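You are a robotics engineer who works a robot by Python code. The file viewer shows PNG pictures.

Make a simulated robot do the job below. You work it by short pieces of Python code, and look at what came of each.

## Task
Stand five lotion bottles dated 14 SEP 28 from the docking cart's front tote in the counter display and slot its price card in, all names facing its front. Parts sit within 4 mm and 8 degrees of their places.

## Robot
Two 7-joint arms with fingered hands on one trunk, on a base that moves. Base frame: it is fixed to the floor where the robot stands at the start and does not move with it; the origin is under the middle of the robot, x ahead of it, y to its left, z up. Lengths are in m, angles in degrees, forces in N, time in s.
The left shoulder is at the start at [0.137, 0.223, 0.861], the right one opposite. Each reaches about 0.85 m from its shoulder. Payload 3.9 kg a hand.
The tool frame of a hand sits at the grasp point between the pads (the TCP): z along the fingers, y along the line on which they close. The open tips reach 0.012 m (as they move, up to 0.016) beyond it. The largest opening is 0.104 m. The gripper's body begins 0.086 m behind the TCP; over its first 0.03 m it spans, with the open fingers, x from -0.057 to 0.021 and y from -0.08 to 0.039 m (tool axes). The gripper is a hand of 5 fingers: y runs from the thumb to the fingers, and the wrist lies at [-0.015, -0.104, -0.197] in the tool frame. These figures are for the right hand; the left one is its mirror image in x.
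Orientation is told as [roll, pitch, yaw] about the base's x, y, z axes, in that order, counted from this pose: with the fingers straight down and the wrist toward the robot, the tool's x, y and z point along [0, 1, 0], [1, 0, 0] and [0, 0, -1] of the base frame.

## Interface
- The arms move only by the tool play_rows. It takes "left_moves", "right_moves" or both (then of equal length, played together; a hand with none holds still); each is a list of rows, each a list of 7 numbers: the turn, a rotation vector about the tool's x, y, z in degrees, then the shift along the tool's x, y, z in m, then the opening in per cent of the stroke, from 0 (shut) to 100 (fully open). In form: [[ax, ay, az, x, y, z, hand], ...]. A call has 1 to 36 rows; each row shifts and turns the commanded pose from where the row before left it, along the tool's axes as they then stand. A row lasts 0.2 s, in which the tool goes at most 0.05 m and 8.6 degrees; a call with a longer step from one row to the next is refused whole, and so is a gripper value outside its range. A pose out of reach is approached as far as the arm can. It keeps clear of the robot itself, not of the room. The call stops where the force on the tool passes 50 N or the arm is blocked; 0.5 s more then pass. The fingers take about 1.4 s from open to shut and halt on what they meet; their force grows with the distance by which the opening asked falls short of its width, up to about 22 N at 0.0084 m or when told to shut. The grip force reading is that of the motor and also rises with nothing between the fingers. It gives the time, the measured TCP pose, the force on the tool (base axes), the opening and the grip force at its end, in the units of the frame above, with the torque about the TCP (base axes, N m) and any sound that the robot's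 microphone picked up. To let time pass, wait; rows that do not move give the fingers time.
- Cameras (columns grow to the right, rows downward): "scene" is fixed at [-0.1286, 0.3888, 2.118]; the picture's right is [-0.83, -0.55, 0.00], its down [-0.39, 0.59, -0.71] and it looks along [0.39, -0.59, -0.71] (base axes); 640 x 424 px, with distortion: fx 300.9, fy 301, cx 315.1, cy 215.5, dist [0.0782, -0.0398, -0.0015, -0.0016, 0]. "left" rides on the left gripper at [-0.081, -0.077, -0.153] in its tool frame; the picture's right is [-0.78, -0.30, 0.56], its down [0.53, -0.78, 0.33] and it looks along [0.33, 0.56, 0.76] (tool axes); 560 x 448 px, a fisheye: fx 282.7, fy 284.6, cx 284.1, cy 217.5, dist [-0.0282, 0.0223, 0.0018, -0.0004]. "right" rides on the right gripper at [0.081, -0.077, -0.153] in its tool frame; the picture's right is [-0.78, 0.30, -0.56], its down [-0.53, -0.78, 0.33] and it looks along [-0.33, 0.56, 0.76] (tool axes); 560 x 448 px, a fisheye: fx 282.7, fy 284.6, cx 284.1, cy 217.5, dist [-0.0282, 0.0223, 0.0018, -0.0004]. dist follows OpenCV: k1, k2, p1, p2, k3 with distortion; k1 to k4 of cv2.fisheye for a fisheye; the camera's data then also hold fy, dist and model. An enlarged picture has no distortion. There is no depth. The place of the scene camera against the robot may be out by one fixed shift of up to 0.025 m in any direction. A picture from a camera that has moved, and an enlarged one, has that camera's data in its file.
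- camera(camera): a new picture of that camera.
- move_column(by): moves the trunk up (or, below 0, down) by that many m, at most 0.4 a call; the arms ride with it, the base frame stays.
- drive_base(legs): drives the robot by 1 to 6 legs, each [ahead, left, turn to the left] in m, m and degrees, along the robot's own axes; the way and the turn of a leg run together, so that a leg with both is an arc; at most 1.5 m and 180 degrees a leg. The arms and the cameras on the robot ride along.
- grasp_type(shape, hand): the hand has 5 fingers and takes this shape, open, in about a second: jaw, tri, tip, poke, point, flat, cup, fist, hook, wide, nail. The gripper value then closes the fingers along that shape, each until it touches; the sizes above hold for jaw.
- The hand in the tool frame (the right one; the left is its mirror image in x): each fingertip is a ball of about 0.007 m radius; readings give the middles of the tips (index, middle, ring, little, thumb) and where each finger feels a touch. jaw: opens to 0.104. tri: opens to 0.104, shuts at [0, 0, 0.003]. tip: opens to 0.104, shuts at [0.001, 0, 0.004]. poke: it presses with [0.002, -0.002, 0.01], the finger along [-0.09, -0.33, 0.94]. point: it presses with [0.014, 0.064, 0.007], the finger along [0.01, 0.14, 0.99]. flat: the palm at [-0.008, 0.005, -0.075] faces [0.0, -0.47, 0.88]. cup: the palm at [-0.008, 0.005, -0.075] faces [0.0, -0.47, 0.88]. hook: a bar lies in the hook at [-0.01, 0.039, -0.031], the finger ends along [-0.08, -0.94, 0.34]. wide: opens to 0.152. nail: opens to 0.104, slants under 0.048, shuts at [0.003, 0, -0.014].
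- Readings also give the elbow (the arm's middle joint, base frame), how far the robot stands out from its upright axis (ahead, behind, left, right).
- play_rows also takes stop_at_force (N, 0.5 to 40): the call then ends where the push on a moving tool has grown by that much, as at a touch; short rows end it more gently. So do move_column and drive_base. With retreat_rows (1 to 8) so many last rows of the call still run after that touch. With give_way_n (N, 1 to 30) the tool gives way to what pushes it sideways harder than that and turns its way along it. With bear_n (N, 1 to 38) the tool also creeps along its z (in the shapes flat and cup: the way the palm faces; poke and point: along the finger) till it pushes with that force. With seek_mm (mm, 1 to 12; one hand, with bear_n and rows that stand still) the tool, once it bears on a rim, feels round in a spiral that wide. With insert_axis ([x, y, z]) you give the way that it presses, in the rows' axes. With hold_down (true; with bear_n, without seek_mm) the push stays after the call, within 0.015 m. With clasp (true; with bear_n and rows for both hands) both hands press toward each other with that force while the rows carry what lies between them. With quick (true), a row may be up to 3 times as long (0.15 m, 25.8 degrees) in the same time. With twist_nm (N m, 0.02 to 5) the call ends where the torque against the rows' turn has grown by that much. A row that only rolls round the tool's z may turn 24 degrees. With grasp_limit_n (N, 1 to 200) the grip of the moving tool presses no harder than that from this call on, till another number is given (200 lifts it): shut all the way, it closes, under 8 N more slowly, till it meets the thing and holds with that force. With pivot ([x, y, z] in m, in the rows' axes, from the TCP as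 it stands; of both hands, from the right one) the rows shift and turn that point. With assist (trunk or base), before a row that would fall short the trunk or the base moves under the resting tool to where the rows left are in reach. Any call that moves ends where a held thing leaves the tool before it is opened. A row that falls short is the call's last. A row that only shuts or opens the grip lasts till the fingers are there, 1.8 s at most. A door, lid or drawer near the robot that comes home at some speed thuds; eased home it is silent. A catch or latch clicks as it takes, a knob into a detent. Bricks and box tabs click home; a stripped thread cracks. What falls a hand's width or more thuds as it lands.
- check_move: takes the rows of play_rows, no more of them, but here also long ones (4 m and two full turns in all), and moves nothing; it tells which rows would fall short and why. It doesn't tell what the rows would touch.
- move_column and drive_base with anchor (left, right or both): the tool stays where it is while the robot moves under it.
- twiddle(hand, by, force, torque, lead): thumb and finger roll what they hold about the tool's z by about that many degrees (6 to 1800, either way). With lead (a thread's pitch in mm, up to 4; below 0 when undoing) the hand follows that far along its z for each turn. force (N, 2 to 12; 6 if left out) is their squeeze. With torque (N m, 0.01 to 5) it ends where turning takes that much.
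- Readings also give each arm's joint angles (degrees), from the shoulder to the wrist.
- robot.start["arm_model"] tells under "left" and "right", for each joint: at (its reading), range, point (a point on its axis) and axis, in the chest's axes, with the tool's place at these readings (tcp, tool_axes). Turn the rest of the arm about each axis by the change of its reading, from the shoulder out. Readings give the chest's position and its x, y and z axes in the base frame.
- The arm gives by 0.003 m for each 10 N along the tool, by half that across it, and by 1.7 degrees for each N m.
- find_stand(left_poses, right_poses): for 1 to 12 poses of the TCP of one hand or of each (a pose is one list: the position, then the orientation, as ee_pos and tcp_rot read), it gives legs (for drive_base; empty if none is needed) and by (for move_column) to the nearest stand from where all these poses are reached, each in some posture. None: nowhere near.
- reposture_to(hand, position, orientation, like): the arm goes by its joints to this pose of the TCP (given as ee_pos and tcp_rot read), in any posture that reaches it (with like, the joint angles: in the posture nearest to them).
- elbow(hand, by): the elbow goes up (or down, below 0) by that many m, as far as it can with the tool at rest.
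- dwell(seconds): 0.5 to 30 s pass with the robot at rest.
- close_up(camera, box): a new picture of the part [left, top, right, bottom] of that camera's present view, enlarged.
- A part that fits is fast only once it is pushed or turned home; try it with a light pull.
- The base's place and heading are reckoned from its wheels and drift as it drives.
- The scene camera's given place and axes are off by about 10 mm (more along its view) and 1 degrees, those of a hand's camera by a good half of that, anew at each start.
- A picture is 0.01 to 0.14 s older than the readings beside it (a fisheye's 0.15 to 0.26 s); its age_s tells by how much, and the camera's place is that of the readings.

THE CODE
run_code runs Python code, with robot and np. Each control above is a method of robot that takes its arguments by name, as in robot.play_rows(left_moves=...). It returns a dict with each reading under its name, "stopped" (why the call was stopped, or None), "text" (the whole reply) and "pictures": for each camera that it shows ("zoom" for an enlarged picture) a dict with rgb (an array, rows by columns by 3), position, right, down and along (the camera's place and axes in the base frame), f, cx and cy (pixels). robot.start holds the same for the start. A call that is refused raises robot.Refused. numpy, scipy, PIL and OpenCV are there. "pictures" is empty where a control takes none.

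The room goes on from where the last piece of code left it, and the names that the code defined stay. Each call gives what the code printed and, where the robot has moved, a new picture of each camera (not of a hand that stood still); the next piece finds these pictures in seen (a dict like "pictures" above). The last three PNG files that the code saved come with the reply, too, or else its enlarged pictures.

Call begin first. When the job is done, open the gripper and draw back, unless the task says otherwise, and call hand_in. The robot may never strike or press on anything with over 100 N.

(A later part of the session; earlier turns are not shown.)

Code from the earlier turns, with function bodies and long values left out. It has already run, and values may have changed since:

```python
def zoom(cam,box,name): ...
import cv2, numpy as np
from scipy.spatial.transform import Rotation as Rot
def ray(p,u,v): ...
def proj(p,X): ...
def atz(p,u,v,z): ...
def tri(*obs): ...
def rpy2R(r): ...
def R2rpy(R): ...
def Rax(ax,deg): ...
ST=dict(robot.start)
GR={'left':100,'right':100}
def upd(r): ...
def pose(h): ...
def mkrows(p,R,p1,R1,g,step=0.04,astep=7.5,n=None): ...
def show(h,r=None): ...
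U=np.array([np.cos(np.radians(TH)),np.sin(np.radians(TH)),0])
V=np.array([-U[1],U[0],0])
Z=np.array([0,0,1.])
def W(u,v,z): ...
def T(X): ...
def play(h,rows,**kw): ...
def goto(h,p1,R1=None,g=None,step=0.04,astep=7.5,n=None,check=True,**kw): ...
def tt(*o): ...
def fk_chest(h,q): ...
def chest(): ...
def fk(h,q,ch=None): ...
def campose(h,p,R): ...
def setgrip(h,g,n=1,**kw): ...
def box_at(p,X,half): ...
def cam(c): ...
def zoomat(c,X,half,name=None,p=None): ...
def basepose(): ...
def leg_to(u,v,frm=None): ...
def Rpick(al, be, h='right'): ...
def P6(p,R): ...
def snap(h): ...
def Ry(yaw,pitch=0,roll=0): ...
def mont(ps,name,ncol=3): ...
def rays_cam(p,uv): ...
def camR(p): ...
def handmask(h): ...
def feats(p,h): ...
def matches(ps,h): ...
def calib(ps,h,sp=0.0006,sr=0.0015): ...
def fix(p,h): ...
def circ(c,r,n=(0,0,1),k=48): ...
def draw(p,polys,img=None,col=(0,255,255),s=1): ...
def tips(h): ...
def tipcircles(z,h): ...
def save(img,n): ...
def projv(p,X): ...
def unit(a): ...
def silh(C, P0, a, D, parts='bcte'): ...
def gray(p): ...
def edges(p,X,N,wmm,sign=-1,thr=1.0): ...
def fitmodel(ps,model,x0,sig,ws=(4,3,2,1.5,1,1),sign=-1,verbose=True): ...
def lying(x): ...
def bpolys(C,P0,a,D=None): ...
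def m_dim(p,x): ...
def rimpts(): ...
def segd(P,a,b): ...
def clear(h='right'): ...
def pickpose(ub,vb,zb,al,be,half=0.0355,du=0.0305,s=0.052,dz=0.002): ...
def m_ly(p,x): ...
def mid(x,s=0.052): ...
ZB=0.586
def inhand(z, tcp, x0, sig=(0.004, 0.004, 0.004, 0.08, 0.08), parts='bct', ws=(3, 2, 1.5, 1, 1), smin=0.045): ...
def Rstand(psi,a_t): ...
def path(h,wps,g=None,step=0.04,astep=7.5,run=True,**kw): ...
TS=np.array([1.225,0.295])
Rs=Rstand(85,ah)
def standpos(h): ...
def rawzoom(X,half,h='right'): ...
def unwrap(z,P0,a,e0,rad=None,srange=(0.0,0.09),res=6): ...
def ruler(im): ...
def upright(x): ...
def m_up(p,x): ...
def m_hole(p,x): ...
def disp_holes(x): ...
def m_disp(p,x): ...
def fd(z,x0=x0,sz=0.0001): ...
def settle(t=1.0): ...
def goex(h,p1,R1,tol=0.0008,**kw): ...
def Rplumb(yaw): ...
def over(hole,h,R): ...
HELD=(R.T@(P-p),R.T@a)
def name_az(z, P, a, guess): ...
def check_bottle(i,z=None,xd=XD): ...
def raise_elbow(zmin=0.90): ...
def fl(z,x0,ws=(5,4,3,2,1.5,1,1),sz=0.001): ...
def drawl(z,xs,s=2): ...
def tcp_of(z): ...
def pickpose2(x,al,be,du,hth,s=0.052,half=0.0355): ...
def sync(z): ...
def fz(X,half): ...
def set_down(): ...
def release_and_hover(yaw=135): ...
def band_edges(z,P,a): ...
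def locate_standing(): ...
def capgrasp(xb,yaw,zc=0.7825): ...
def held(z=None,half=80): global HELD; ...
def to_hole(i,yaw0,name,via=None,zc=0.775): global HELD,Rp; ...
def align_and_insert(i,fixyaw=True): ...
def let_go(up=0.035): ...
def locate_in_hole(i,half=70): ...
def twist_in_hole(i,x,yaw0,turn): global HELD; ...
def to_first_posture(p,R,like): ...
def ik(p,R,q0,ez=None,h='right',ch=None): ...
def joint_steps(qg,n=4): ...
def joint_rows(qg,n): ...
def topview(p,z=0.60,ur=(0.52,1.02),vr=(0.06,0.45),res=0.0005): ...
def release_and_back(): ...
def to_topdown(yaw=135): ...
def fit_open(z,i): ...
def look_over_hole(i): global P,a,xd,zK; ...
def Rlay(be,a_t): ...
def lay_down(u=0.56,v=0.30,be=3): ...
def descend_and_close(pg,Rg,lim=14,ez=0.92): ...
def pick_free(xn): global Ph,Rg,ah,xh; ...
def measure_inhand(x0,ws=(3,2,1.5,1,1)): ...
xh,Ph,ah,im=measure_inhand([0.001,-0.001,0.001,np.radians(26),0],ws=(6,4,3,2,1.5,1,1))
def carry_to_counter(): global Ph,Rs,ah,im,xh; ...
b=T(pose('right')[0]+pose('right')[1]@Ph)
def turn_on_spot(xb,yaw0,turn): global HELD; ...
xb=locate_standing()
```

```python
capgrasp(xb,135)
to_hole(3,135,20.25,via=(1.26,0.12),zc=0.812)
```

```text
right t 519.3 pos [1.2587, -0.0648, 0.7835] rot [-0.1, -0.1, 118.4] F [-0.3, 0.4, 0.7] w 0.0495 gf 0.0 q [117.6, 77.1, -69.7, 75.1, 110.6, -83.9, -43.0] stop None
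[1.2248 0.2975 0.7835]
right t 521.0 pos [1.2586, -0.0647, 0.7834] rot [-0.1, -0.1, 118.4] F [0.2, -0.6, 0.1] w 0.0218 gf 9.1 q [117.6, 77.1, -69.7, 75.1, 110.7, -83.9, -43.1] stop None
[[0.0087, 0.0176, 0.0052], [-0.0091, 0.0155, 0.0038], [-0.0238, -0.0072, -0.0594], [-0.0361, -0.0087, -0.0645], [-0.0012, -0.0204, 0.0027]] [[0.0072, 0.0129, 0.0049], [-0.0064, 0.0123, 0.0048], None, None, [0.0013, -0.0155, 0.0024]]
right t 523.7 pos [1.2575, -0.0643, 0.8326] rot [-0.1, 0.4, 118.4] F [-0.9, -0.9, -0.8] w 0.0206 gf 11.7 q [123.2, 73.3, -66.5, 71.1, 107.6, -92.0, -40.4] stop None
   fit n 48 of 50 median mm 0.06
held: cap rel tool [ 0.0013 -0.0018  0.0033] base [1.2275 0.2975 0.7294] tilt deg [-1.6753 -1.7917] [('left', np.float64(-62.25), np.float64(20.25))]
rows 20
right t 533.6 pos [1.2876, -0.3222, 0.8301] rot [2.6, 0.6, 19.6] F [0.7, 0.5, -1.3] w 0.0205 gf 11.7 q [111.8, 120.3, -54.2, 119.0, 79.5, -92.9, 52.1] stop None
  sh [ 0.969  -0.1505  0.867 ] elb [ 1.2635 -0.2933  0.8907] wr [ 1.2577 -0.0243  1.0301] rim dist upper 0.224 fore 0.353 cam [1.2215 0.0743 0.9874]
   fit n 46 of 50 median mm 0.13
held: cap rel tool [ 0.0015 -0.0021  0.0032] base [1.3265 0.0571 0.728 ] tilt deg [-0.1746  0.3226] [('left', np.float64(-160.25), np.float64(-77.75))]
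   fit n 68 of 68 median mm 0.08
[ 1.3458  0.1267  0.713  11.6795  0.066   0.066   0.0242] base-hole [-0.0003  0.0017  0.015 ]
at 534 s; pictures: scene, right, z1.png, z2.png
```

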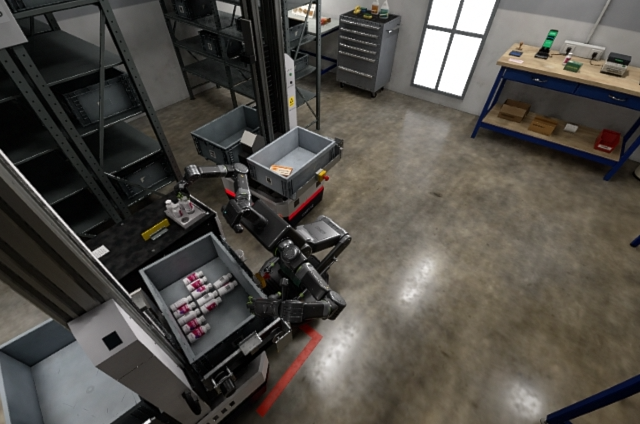

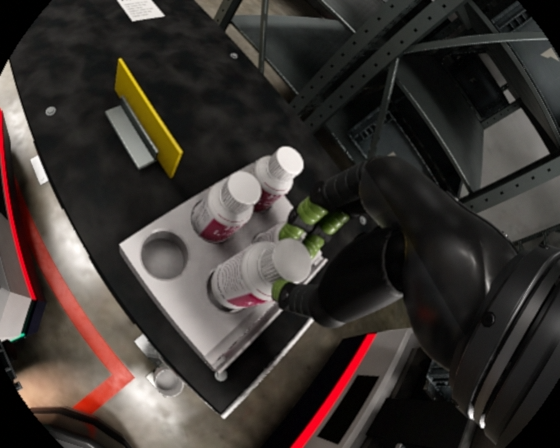

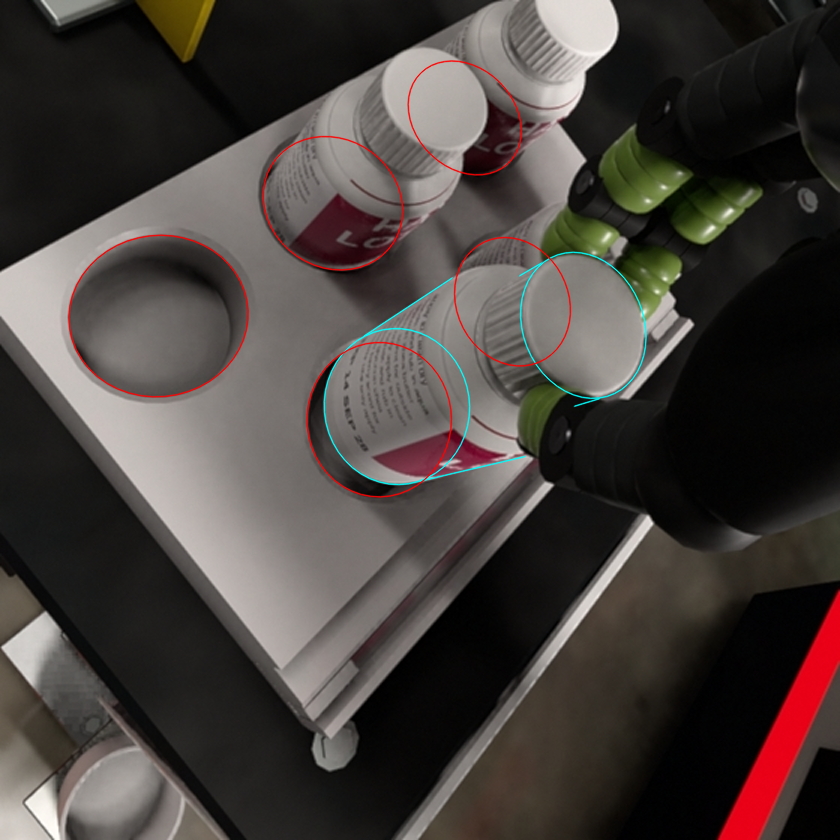

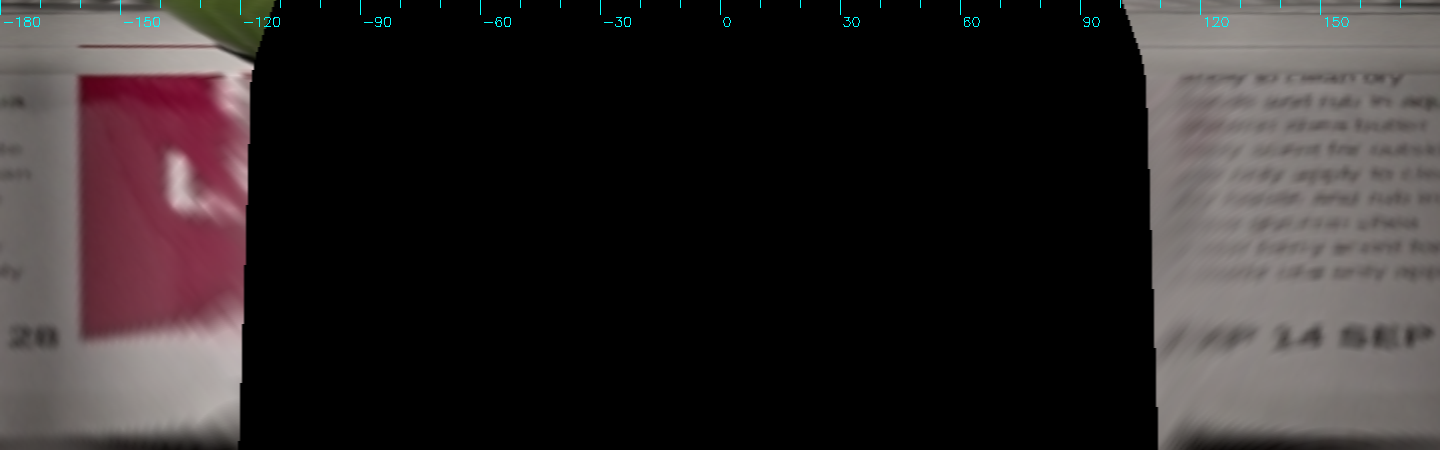

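```python
ok=align_and_insert(3); print(ok)
if ok:
    let_go(0.06); FILLED=[2,1,4,3]; settle(); x,e=locate_in_hole(3)
```

```text
fit n 46 of 50 median mm 0.12
held: cap rel tool [ 0.0016 -0.0029  0.003 ] base [1.324  0.0564 0.7227] tilt deg [ 0.065  -0.6759] [('left', np.float64(-160.75), np.float64(-78.25))]
   fit n 67 of 68 median mm 0.08
[ 1.3438  0.1274  0.713  11.6646  0.066   0.066   0.0242] base-hole [-0.0007  0.0003  0.0097]
STOPPED stopped in row 11 (right hand): the force on the tool changed by as much as was asked; the commanded pose now lies on the row's line, as far along as the tool got
right t 539.5 pos [1.2891, -0.3246, 0.7922] rot [3.0, 0.7, 19.2] F [1.0, -0.7, 0.8] w 0.0201 gf 11.5 q [112.9, 124.0, -62.8, 122.3, 76.9, -85.8, 54.2] stop None
base [1.3247 0.0566 0.6888]
True
touch None
   fit n 41 of 41 median mm 0.08
3 [ 1.3245  0.0564  0.6875  0.0004 -0.001 ] off [-0.0008 -0.0013] [('left', np.float64(-160.75), np.float64(-78.25))]
at 544 s; pictures: scene, right, z3.png, z1.png, z2.png
```

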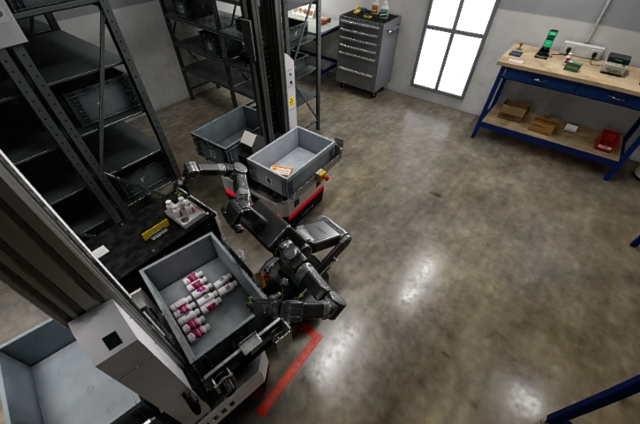

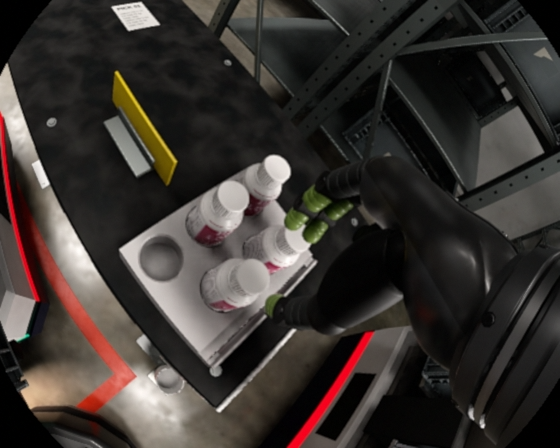

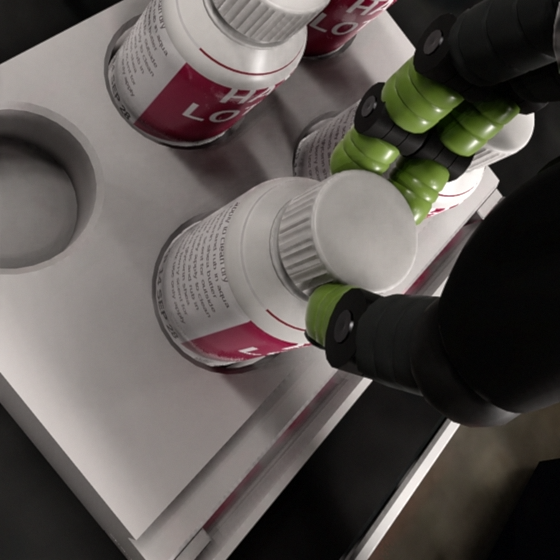

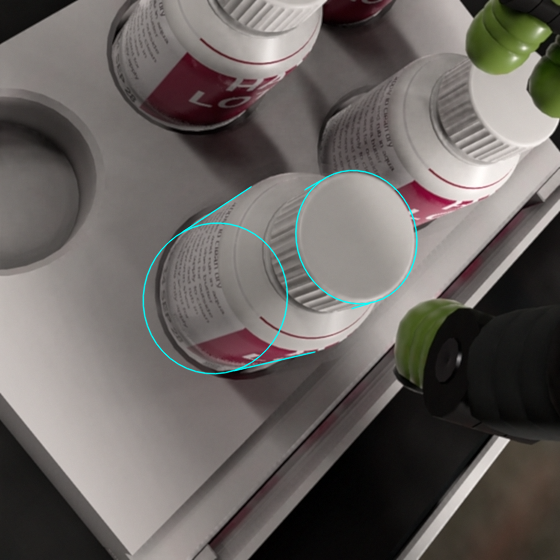

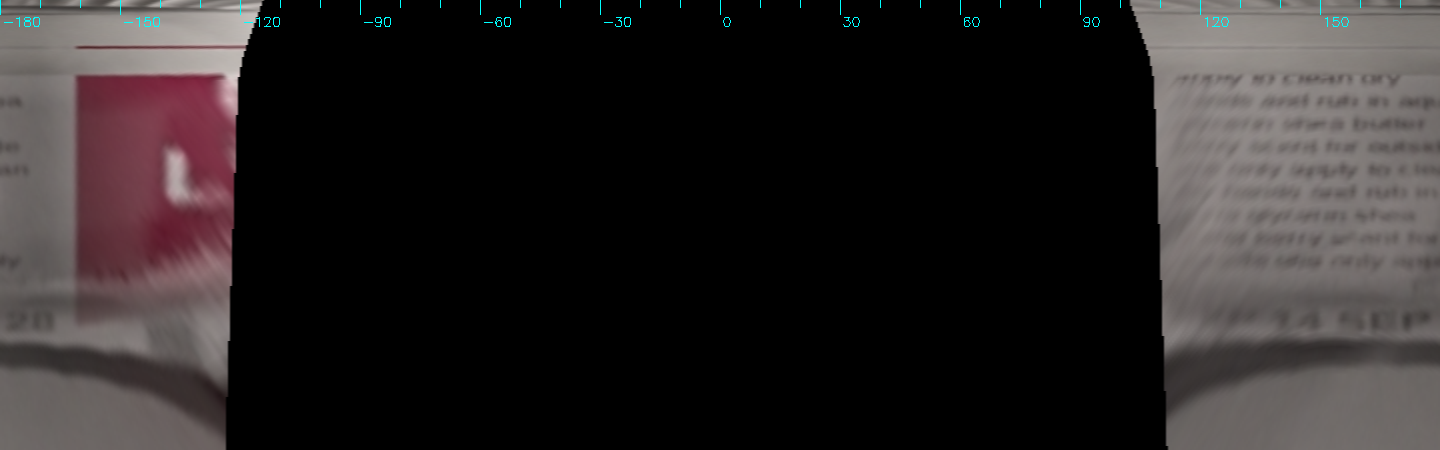

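```python
path('right',[(W(1.25,0.12,0.92),Ry(80,-10)),(W(1.0,0.26,0.90),Ry(140,0,10))],g=55); show('right'); clear()
r=upd(robot.move_column(by=0.095,anchor='both')); print(r['trunk travel left (down, up)'])
def pickpose3(x,al,be,du,hf,s,half=0.035):
    # place the midpoint of the two fingertips du to the left of the axis, hf above it
    P,a=lying(x); Rz_=Rax(Z,np.degrees(x[3])); R=Rz_@Rpick(al,be)
    f=P+a*s-(Rz_@U)*du+Z*hf
    return f-R@np.array([0,half,0.004]),R
xc2=np.array([0.8185,0.1915,0.585,0.033]); 
pg,Rg=pickpose3(xc2,-12,2,0.0305,0.008,0.037)
print('cam',T(campose('right',pg,Rg)),'wrist',T(pg+Rg@[-0.015,-0.104,-0.197]))
goto('right',pg+Z*0.2+V*0.02,Rg); goto('right',pg+Z*0.11,Rg,stop_at_force=8); raise_elbow(1.0); clear()
goto('right',pg+Z*0.055,Rg); raise_elbow(1.0); settle(); clear(); show('right')
zC=fz(W(0.80,0.15,0.59),100)
xc2=fl(zC,xc2,ws=(4,3,2,1.5,1),sz=0.0003); xc3=fl(zC,[0.757,0.1915,0.585,0.008],ws=(4,3,2,1.5,1),sz=0.0003); print(xc2,xc3,mid(xc2,0.037),mid(xc3,0.037))
save(drawl(zC,[xc2,xc3],1.5),'z1')
```

```text
rows 16
right t 548.2 pos [1.0336, -0.0351, 0.9019] rot [9.8, 0.1, 123.2] F [-0.5, -0.9, -0.7] w 0.0562 gf 0.1 q [116.1, 56.4, -44.3, 92.9, 107.1, -99.3, -0.8] stop None
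  sh [ 0.9687 -0.15    0.8674] elb [1.2291 0.0492 0.881 ] wr [1.1115 0.2264 1.0969] rim dist upper 0.163 fore 0.233 cam [1.0244 0.1711 1.0666]
[-0.123, 0.268]
cam [0.8967 0.1104 0.7672] wrist [0.9195 0.2143 0.7912]
  sh [ 0.9687 -0.2049  0.991 ] elb [1.1658 0.0574 0.9965] wr [0.9213 0.2106 0.9037] rim dist upper 0.246 fore 0.146 cam [0.8988 0.11   0.8761]
  sh [ 0.9686 -0.2051  0.9912] elb [1.1409 0.0739 1.0041] wr [0.9176 0.2094 0.8504] rim dist upper 0.241 fore 0.107 cam [0.8951 0.1081 0.8242]
right t 560.6 pos [0.832, -0.0875, 0.6554] rot [11.7, 2.0, 165.4] F [-0.4, 0.7, -0.2] w 0.0562 gf 0.1 q [109.3, 36.0, -123.1, 98.8, 130.9, -39.4, -53.0] stop None
   fit n 45 of 50 median mm 0.27
   fit n 44 of 50 median mm 0.15
[0.8055 0.1914 0.5855 0.1801] [ 0.7578  0.1925  0.5852 -0.0056] [0.8121 0.155  0.5855] [0.7576 0.1555 0.5852]
at 561 s; pictures: scene, right, z1.png
```

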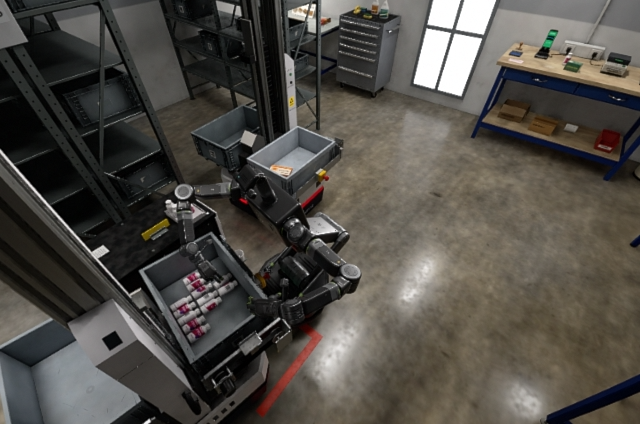

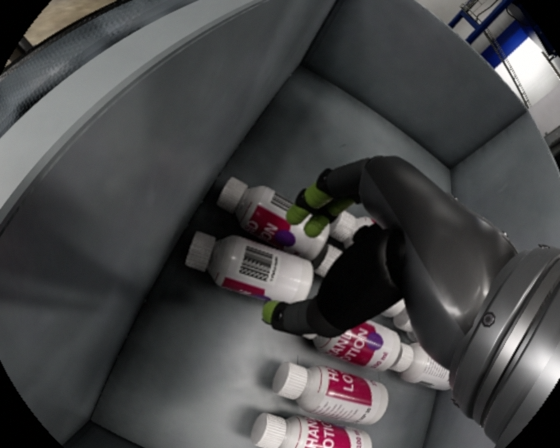

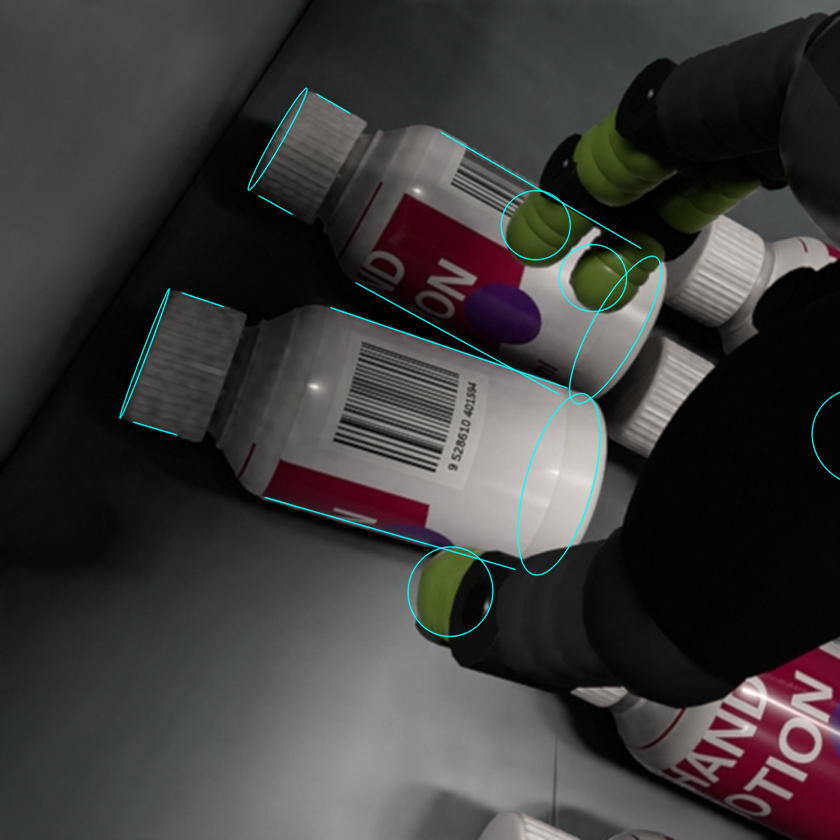

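```python
upd(robot.grasp_type(shape='tip',hand='right')); GR['right']=100
setgrip('right',55); print(ST['right_fingertips'])
S_=0.066; g=(mid(xc2,S_)[0]-mid(xc3,S_)[0])/2; print(g)
pg,Rg=pickpose3(xc2,-18,2,g-0.0003,0.008,S_)
print('cam',T(campose('right',pg,Rg)),'wrist',T(pg+Rg@[-0.015,-0.104,-0.197]))
goto('right',pg+Z*0.045,Rg,stop_at_force=5); raise_elbow(1.0); settle(); zC=fz(W(0.80,0.15,0.59),100); clear()
xc2=fl(zC,xc2,ws=(3,2,1.5,1),sz=0.0003); xc3=fl(zC,xc3,ws=(3,2,1.5,1),sz=0.0003); print(xc2,xc3)
g=(mid(xc2,S_)[0]-mid(xc3,S_)[0])/2; print(g)
pg,Rg=pickpose3(xc2,-18,2,g-0.0003,0.008,S_)
goto('right',pg+Z*0.018,Rg,step=0.01,stop_at_force=3); settle(0.8); z=fz(pg,100); print(T(pose('right')[0]-pg)); clear()
r=goto('right',pg,Rg,step=0.003,stop_at_force=2); settle(0.6); zD=fz(pg,100); show('right'); print([T(t) for t in tips('right')[[0,4]]],r.get('right_touch')); clear()
mont([draw(zC,bpolys(zC['position'],*lying(xc2))+bpolys(zC['position'],*lying(xc3))),drawl(zD,[xc2,xc3],1)],'z1')
```

```text
[[0.0001, 0.0355, 0.0041], [-0.0101, -0.0047, -0.0469], [-0.0245, -0.0073, -0.0561], [-0.0363, -0.008, -0.0618], [-0.0002, -0.0361, 0.0038]]
0.029931217795138354
cam [0.8974 0.112  0.7717] wrist [0.9047 0.22   0.7848]
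  sh [ 0.9685 -0.2048  0.9906] elb [1.1184 0.087  1.    ] wr [0.9045 0.2194 0.831 ] rim dist upper 0.232 fore 0.102 cam [0.8978 0.1132 0.8162]
   fit n 28 of 50 median mm 0.10
   fit n 28 of 50 median mm 0.11
[0.8057 0.1907 0.5857 0.187 ] [ 0.7584  0.1918  0.5853 -0.0004]
0.02980624297721074
[-0.0005  0.002   0.0165]
  sh [ 0.9693 -0.2038  0.9896] elb [1.1202 0.087  0.9712] wr [0.9061 0.2195 0.8025] rim dist upper 0.211 fore 0.079 cam [0.8983 0.1135 0.7881]
right t 570.7 pos [0.82428, -0.11383, 0.60006] rot [18.15, 1.69, 174.41] F [-0.7, 0.5, -0.8] w 0.0568 gf 0.0 q [99.0, 32.0, -119.8, 90.5, 132.3, -47.5, -62.4] stop None
[array([0.788 , 0.1183, 0.5951]), array([0.8594, 0.1331, 0.5982])] None
  sh [ 0.9692 -0.2037  0.9889] elb [1.1213 0.0848 0.9518] wr [0.9048 0.2184 0.787 ] rim dist upper 0.196 fore 0.066 cam [0.8987 0.1114 0.7729]
at 571 s; pictures: scene, right, z1.png
```

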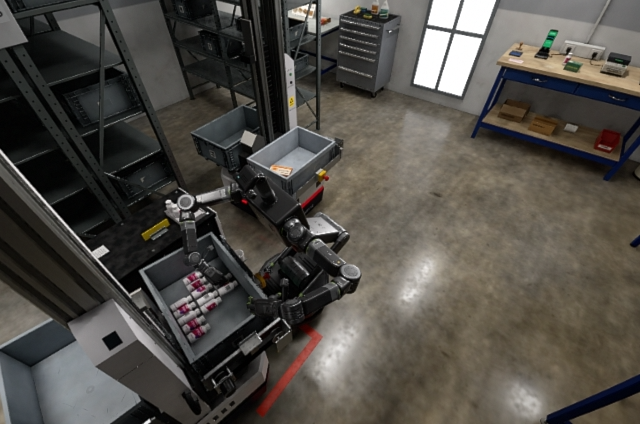

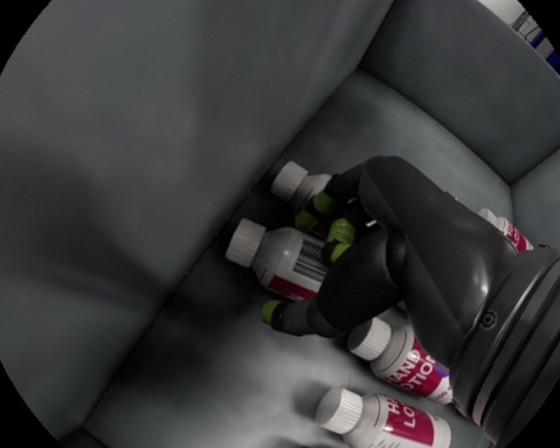

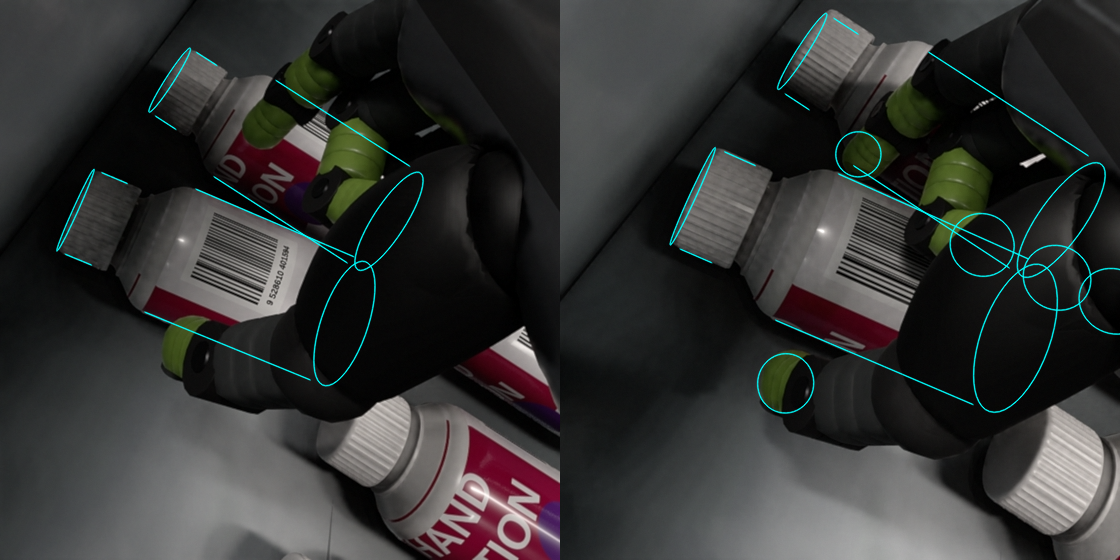

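```python
r=setgrip('right',0,n=2,grasp_limit_n=6); show('right'); print(ST['right_fingertips'],r.get('right_touch'))
assert ST['right_grip_width']>0.033
upd(robot.elbow(hand='right',by=0.04)); clear()
p,R=pose('right')
r=goto('right',p+U*0.022+V*0.002+Z*0.002,Rax(V,-6)@Rax(Z,-6)@R,step=0.003,astep=1.5,stop_at_force=5); settle(0.5); show('right'); clear(); print(r.get('right_touch'))
zD=fz(pose('right')[0],110); save(zD['rgb'],'z1')
```

```text
right t 572.9 pos [0.8244, -0.1132, 0.6007] rot [18.1, 1.8, 174.2] F [0.1, -0.3, 1.0] w 0.0394 gf 6.0 q [99.0, 32.1, -119.8, 90.5, 132.3, -47.6, -62.4] stop None
[[0.0, 0.0297, 0.0043], [-0.0092, -0.0035, -0.0535], [-0.0243, -0.0067, -0.0624], [-0.036, -0.0072, -0.0678], [0.0001, -0.023, 0.0031]] [[0.0003, 0.0256, 0.0036], None, None, None, [-0.0009, -0.0181, 0.0052]]
  sh [ 0.9684 -0.2054  0.9898] elb [1.0968 0.0966 0.988 ] wr [0.9051 0.2176 0.7869] rim dist upper 0.217 fore 0.076 cam [0.8985 0.1117 0.7736]
right t 576.5 pos [0.8481, -0.1172, 0.6013] rot [18.9, 8.0, 168.4] F [1.2, 0.0, -1.1] w 0.0384 gf 5.9 q [105.0, 32.2, -127.1, 93.5, 131.6, -43.4, -54.2] stop None
  sh [ 0.9681 -0.2047  0.9894] elb [1.1223 0.0848 0.9802] wr [0.9157 0.2117 0.7983] rim dist upper 0.218 fore 0.072 cam [0.9008 0.1076 0.7813]
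[[-0.0017, 0.0238, 0.0057], None, None, None, [-0.0015, -0.0163, 0.0058]]
at 576 s; pictures: scene, right, z1.png
```

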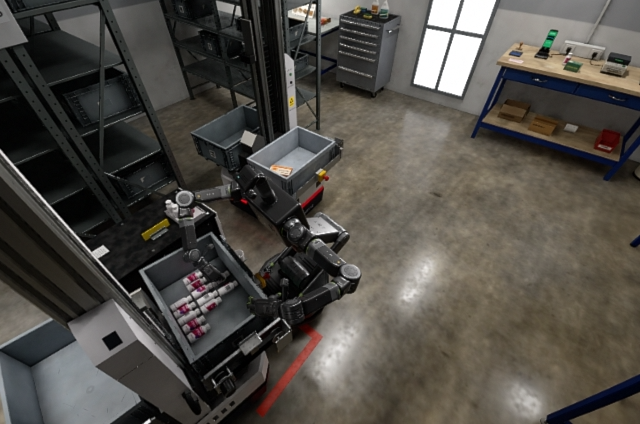

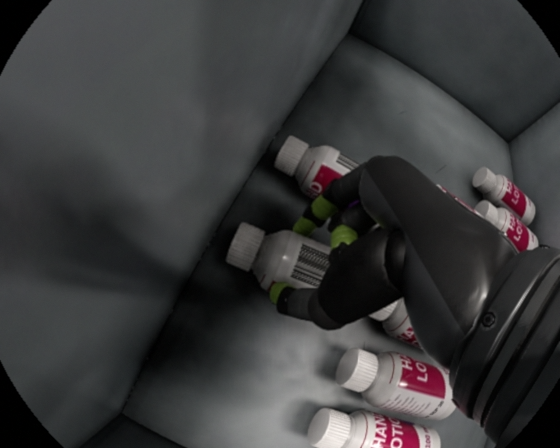

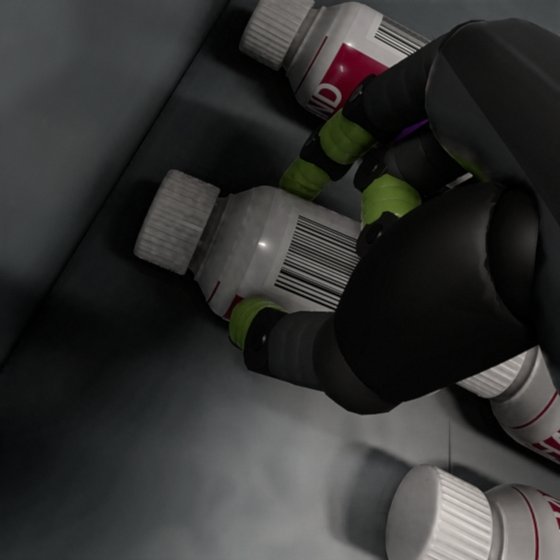

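```python
upd(robot.elbow(hand='right',by=0.02))
p,R=pose('right')
r=goto('right',p+U*0.018-Z*0.001,Rax(V,-5)@R,step=0.003,astep=1.5,stop_at_force=5); settle(0.5); show('right'); clear()
setgrip('right',57); settle(0.8)
p,R=pose('right'); goto('right',p+Z*0.07+V*0.01,R,step=0.015)
upd(robot.grasp_type(shape='tri',hand='right')); GR['right']=100
goto('right',W(0.855,0.165,0.69),Rpick(-12,10),g=56); raise_elbow(1.0); settle(); clear()
zC=fz(W(0.82,0.17,0.59),120)
xc2=fl(zC,[0.853,0.192,0.585,0.07],ws=(10,8,6,4,3,2,1.5,1),sz=0.0003); xc3=fl(zC,xc3,sz=0.0003); print(xc2,xc3)
save(drawl(zC,[xc2,xc3],1.5),'z1')
```

```text
right t 579.6 pos [0.8634, -0.1214, 0.6028] rot [18.9, 12.9, 168.5] F [-0.6, 0.6, 1.1] w 0.0385 gf 6.1 q [107.0, 31.9, -129.0, 94.6, 127.5, -44.8, -49.2] stop None
  sh [ 0.9688 -0.2038  0.9918] elb [1.1217 0.0865 0.9919] wr [0.9168 0.2107 0.8064] rim dist upper 0.227 fore 0.078 cam [0.9012 0.1066 0.7867]
  sh [ 0.9695 -0.205   0.992 ] elb [1.1521 0.0652 1.0284] wr [0.9249 0.2181 0.8988] rim dist upper 0.261 fore 0.143 cam [0.9015 0.1189 0.868 ]
   fit n 47 of 50 median mm 0.21
   fit n 46 of 50 median mm 0.28
[0.8578 0.1936 0.5848 0.082 ] [ 0.7573  0.1911  0.5855 -0.0154]
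at 586 s; pictures: scene, right, z1.png
```

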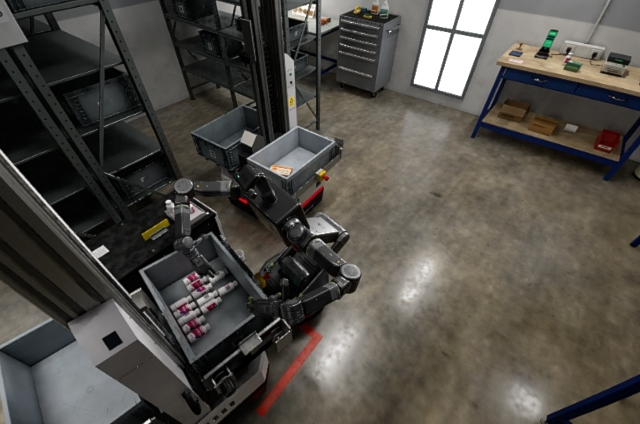

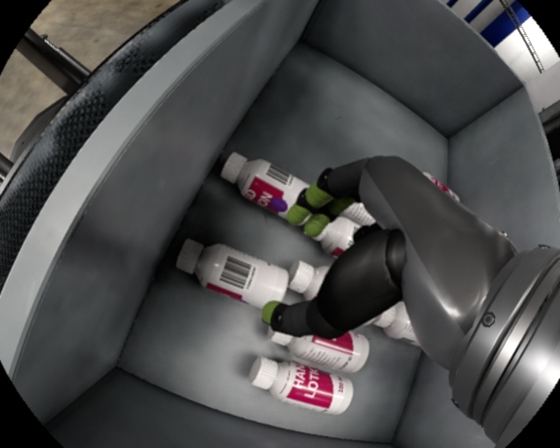

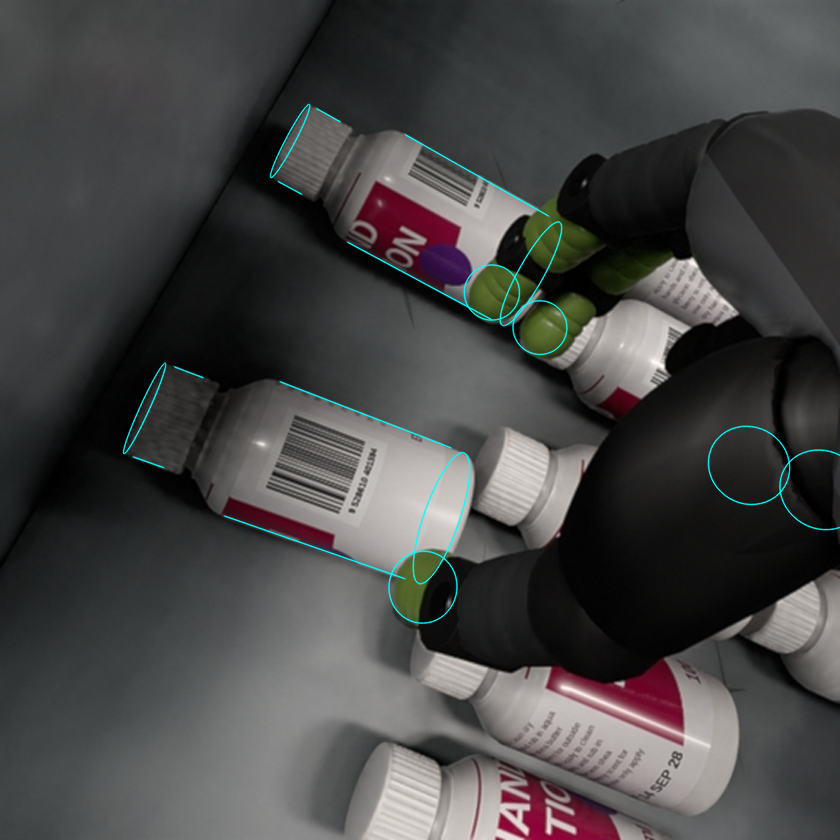

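```python
xc2[2]=0.585
pg,Rg=pickpose2(xc2,-12,11,0.0355,0.0095,s=0.043,half=0.036)
print('cam',T(campose('right',pg,Rg)),'wrist',T(pg+Rg@[-0.015,-0.104,-0.197]))
goto('right',pg+Z*0.05,Rg,stop_at_force=5); raise_elbow(1.0)
zD=descend_and_close(pg,Rg,ez=1.0)
p,R=pose('right')
r=goto('right',p+Z*0.05-V*0.001,Rg,step=0.008); settle(0.5); show('right'); print(r.get('right_touch'))
zE=fz(pose('right')[0]+pose('right')[1][:,0]*0.02,110)
x,P_,a_,im=inhand(zE,tcp_of(zE),[0.008,-0.001,0.007,np.radians(-13),0],sig=(.004,.001,.002,.05,.03),smin=0.03); print(x[:3],np.degrees(x[3:]))
mont([zD,im],'z1')
```

```text
cam [0.9084 0.1076 0.7686] wrist [0.922  0.2121 0.7964]
right t 592.8 pos [0.86925, -0.09978, 0.59208] rot [11.79, 10.94, 168.01] F [-0.5, -0.1, -0.1] w 0.0584 gf 0.0 q [103.6, 34.5, -124.4, 94.4, 119.5, -42.0, -49.6] stop None
  sh [ 0.969  -0.2037  0.9886] elb [1.1343 0.0794 0.9727] wr [0.9234 0.2103 0.7988] rim dist upper 0.216 fore 0.066 cam [0.9093 0.1084 0.77  ]
[array([0.827 , 0.1417, 0.5829]), array([0.8264, 0.1579, 0.5792]), array([0.8988, 0.155 , 0.5965])] None
right t 594.6 pos [0.8688, -0.0985, 0.5904] rot [11.8, 10.9, 168.0] F [-0.2, -0.2, 0.8] w 0.0379 gf 13.7 q [103.6, 34.5, -124.4, 94.4, 119.5, -42.0, -49.6] stop None
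[[0.0093, 0.0264, 0.0039], [-0.0093, 0.0258, 0.0042], [-0.0253, -0.0067, -0.0616], [-0.0355, -0.0081, -0.0669], [0.0006, -0.0297, 0.0031]] [[0.008, 0.0224, 0.0048], [-0.0074, 0.0221, 0.0032], None, None, [0.0006, -0.0239, 0.0017]]
right t 596.9 pos [0.8676, -0.1018, 0.64] rot [12.1, 11.3, 168.1] F [-0.1, 0.5, -1.3] w 0.0379 gf 13.7 q [109.3, 36.8, -122.6, 99.4, 119.6, -46.3, -45.2] stop None
[[0.008, 0.0215, 0.0054], [-0.0081, 0.0218, 0.0022], None, None, [0.0008, -0.0239, 0.0026]]
   fit n 36 of 41 median mm 0.07
[ 0.0084 -0.0012  0.0054] [-14.2486  -0.2104]
at 597 s; pictures: scene, right, z1.png
```

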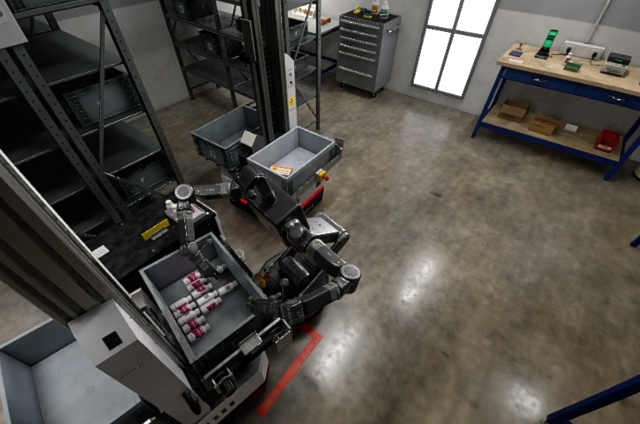

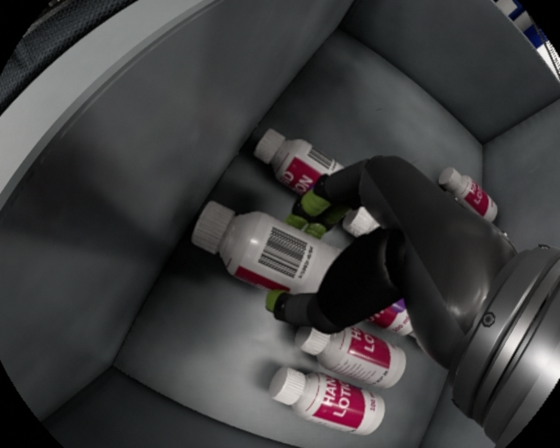

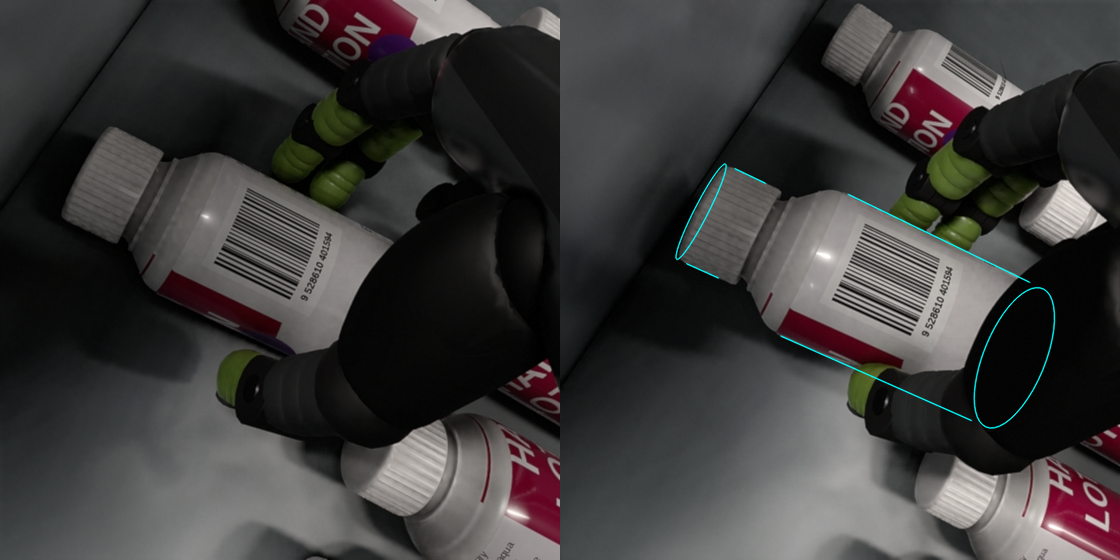

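```python
xh,Ph,ah=x,P_,a_
p,R=pose('right')
goto('right',p+Z*0.10+V*0.05,R,step=0.02); clear()
goto('right',W(0.74,0.24,0.80),Rpick(-12,5),step=0.025,astep=5)
r=upd(robot.move_column(by=-0.1,anchor='both')); print(r['trunk travel left (down, up)']); clear()
lay_down(0.575,0.297,6)
p,R=pose('right'); assert T(p+R@Ph)[2]<0.591
r=setgrip('right',56); settle(1.0); print(r.get('right_touch'))
p,R=pose('right'); goto('right',p+Z*0.06,R,step=0.015)
goto('right',W(0.575,0.275,0.68),Rpick(22,12),g=58); raise_elbow(0.90); settle(); clear()
zC=fz(W(0.575,0.25,0.59),90)
xn=fl(zC,[0.575,0.297,ZB,0.0],ws=(10,8,6,4,3,2,1.5,1)); print(xn)
save(drawl(zC,[xn],1.5),'z1')
```

```text
sh [ 0.9691 -0.2034  0.988 ] elb [1.1396 0.0716 1.0424] wr [0.9196 0.2574 0.9479] rim dist upper 0.265 fore 0.189 cam [0.9058 0.1562 0.9171]
[-0.023, 0.368]
  sh [ 0.9671 -0.147   0.8627] elb [1.0846 0.1311 0.9912] wr [0.8283 0.2925 1.0025] rim dist upper 0.162 fore 0.216 cam [0.8024 0.1915 0.975 ]
  sh [ 0.9671 -0.1455  0.8603] elb [0.9188 0.1744 0.9149] wr [0.6578 0.3144 0.8502] rim dist upper 0.115 fore 0.151 cam [0.6315 0.2141 0.8241]
  sh [ 0.9659 -0.1471  0.86  ] elb [0.9125 0.1748 0.8948] wr [0.6585 0.3129 0.8039] rim dist upper 0.103 fore 0.137 cam [0.6324 0.2139 0.7792]
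STOPPED stopped in row 10 (right hand): the force on the tool changed by as much as was asked; the commanded pose now lies on the row's line, as far along as the tool got
right t 613.0 pos [0.6229, 0.0788, 0.5901] rot [14.5, 6.3, 162.9] F [-0.6, -0.1, 0.9] w 0.0383 gf 14.1 q [117.4, -2.8, -104.3, 63.6, 124.3, -54.8, -28.6] stop None
  sh [ 0.9659 -0.1471  0.8598] elb [0.9227 0.1782 0.8558] wr [0.6586 0.3119 0.7909] rim dist upper 0.079 fore 0.111 cam [0.6321 0.2129 0.7659]
base [0.5761 0.296  0.5869] [-0.0056 -1.      0.0048] [[0.0078, 0.0222, 0.0049], [-0.0088, 0.0216, 0.0021], None, None, [0.0013, -0.023, 0.0016]]
None
  sh [ 0.9666 -0.1473  0.8611] elb [0.9341 0.169  0.9423] wr [0.639  0.2119 0.8882] rim dist upper 0.131 fore 0.177 cam [0.6282 0.1437 0.8051]
   fit n 50 of 50 median mm 0.21
[ 0.5746  0.2956  0.5854 -0.0064]
at 619 s; pictures: scene, right, z1.png
```

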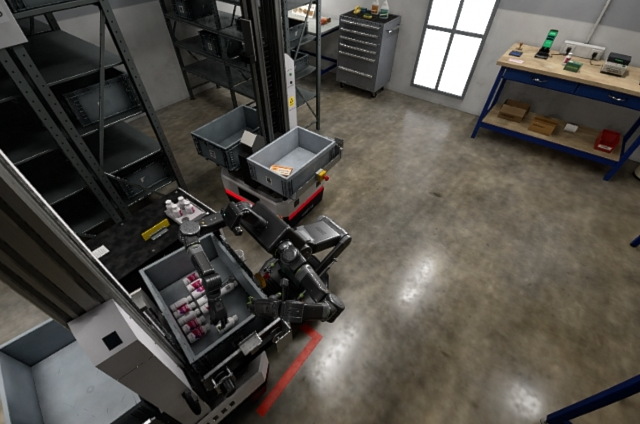

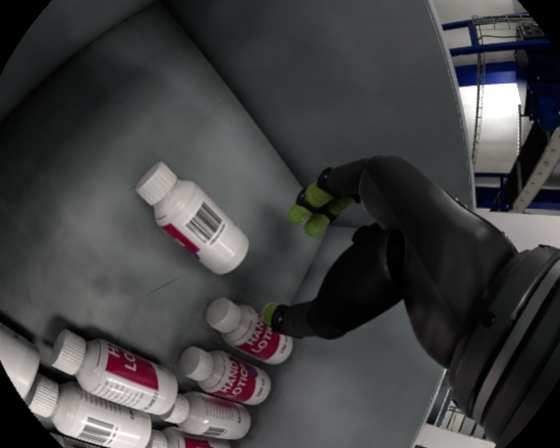

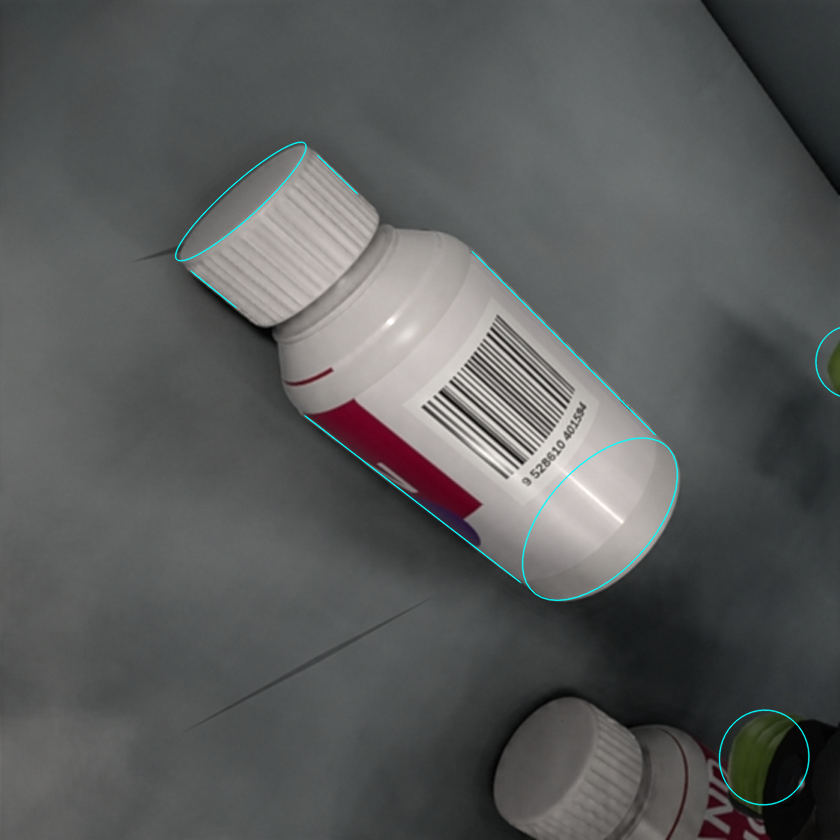

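```python
pick_free(xn)
xh,Ph,ah,im=measure_inhand([0.0,-0.001,0.002,np.radians(27),0],ws=(6,4,3,2,1.5,1,1)); save(im,'z2')
```

```text
cam [0.6343 0.1058 0.706 ]
right t 623.5 pos [0.62049, 0.06835, 0.5887] rot [-24.1, 7.71, 163.05] F [-0.4, -0.1, -1.2] w 0.0596 gf 0.1 q [125.8, -1.0, -111.3, 95.5, 63.7, -42.8, 15.3] stop None
  sh [ 0.967  -0.1463  0.8596] elb [0.9347 0.1777 0.9011] wr [0.653  0.1735 0.7893] rim dist upper 0.106 fore 0.101 cam [0.6363 0.106  0.7047]
[array([0.5397, 0.2366, 0.5765]), array([0.538 , 0.2526, 0.583 ]), array([0.613 , 0.2441, 0.5906])] None
right t 625.1 pos [0.6206, 0.0681, 0.5888] rot [-24.2, 7.7, 163.1] F [-1.0, 0.3, -0.7] w 0.0374 gf 14.2 q [125.8, -1.0, -111.3, 95.5, 63.7, -42.8, 15.3] stop None
[[0.0091, 0.0246, 0.0039], [-0.0082, 0.0256, 0.0037], [-0.025, -0.0071, -0.0601], [-0.0364, -0.0082, -0.0659], [0.0001, -0.0292, 0.0031]] [[0.0081, 0.0194, 0.0018], [-0.0092, 0.0205, 0.0044], None, None, [0.0003, -0.0241, 0.0021]]
right t 627.3 pos [0.6204, 0.0698, 0.6291] rot [-23.6, 8.2, 162.6] F [0.7, -1.1, -0.7] w 0.037 gf 14.3 q [129.7, -0.1, -107.7, 96.2, 70.6, -45.7, 11.8] stop None
[[0.0082, 0.0198, 0.0015], [-0.0094, 0.0201, 0.0052], None, None, [-0.0002, -0.0239, 0.0023]]
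   fit n 34 of 41 median mm 0.20
inhand [0.0027 0.0025 0.0054] [32.3068 -3.6676]
  sh [ 0.9663 -0.1459  0.8586] elb [1.118  0.1284 0.9556] wr [0.8431 0.2188 1.0456] rim dist upper 0.146 fore 0.199 cam [0.7956 0.1424 0.9898]
   fit n 31 of 41 median mm 0.07
inhand [0.001  0.0004 0.0008] [28.635  -1.9252]
at 632 s; pictures: scene, right, z1.png, z2.png
```

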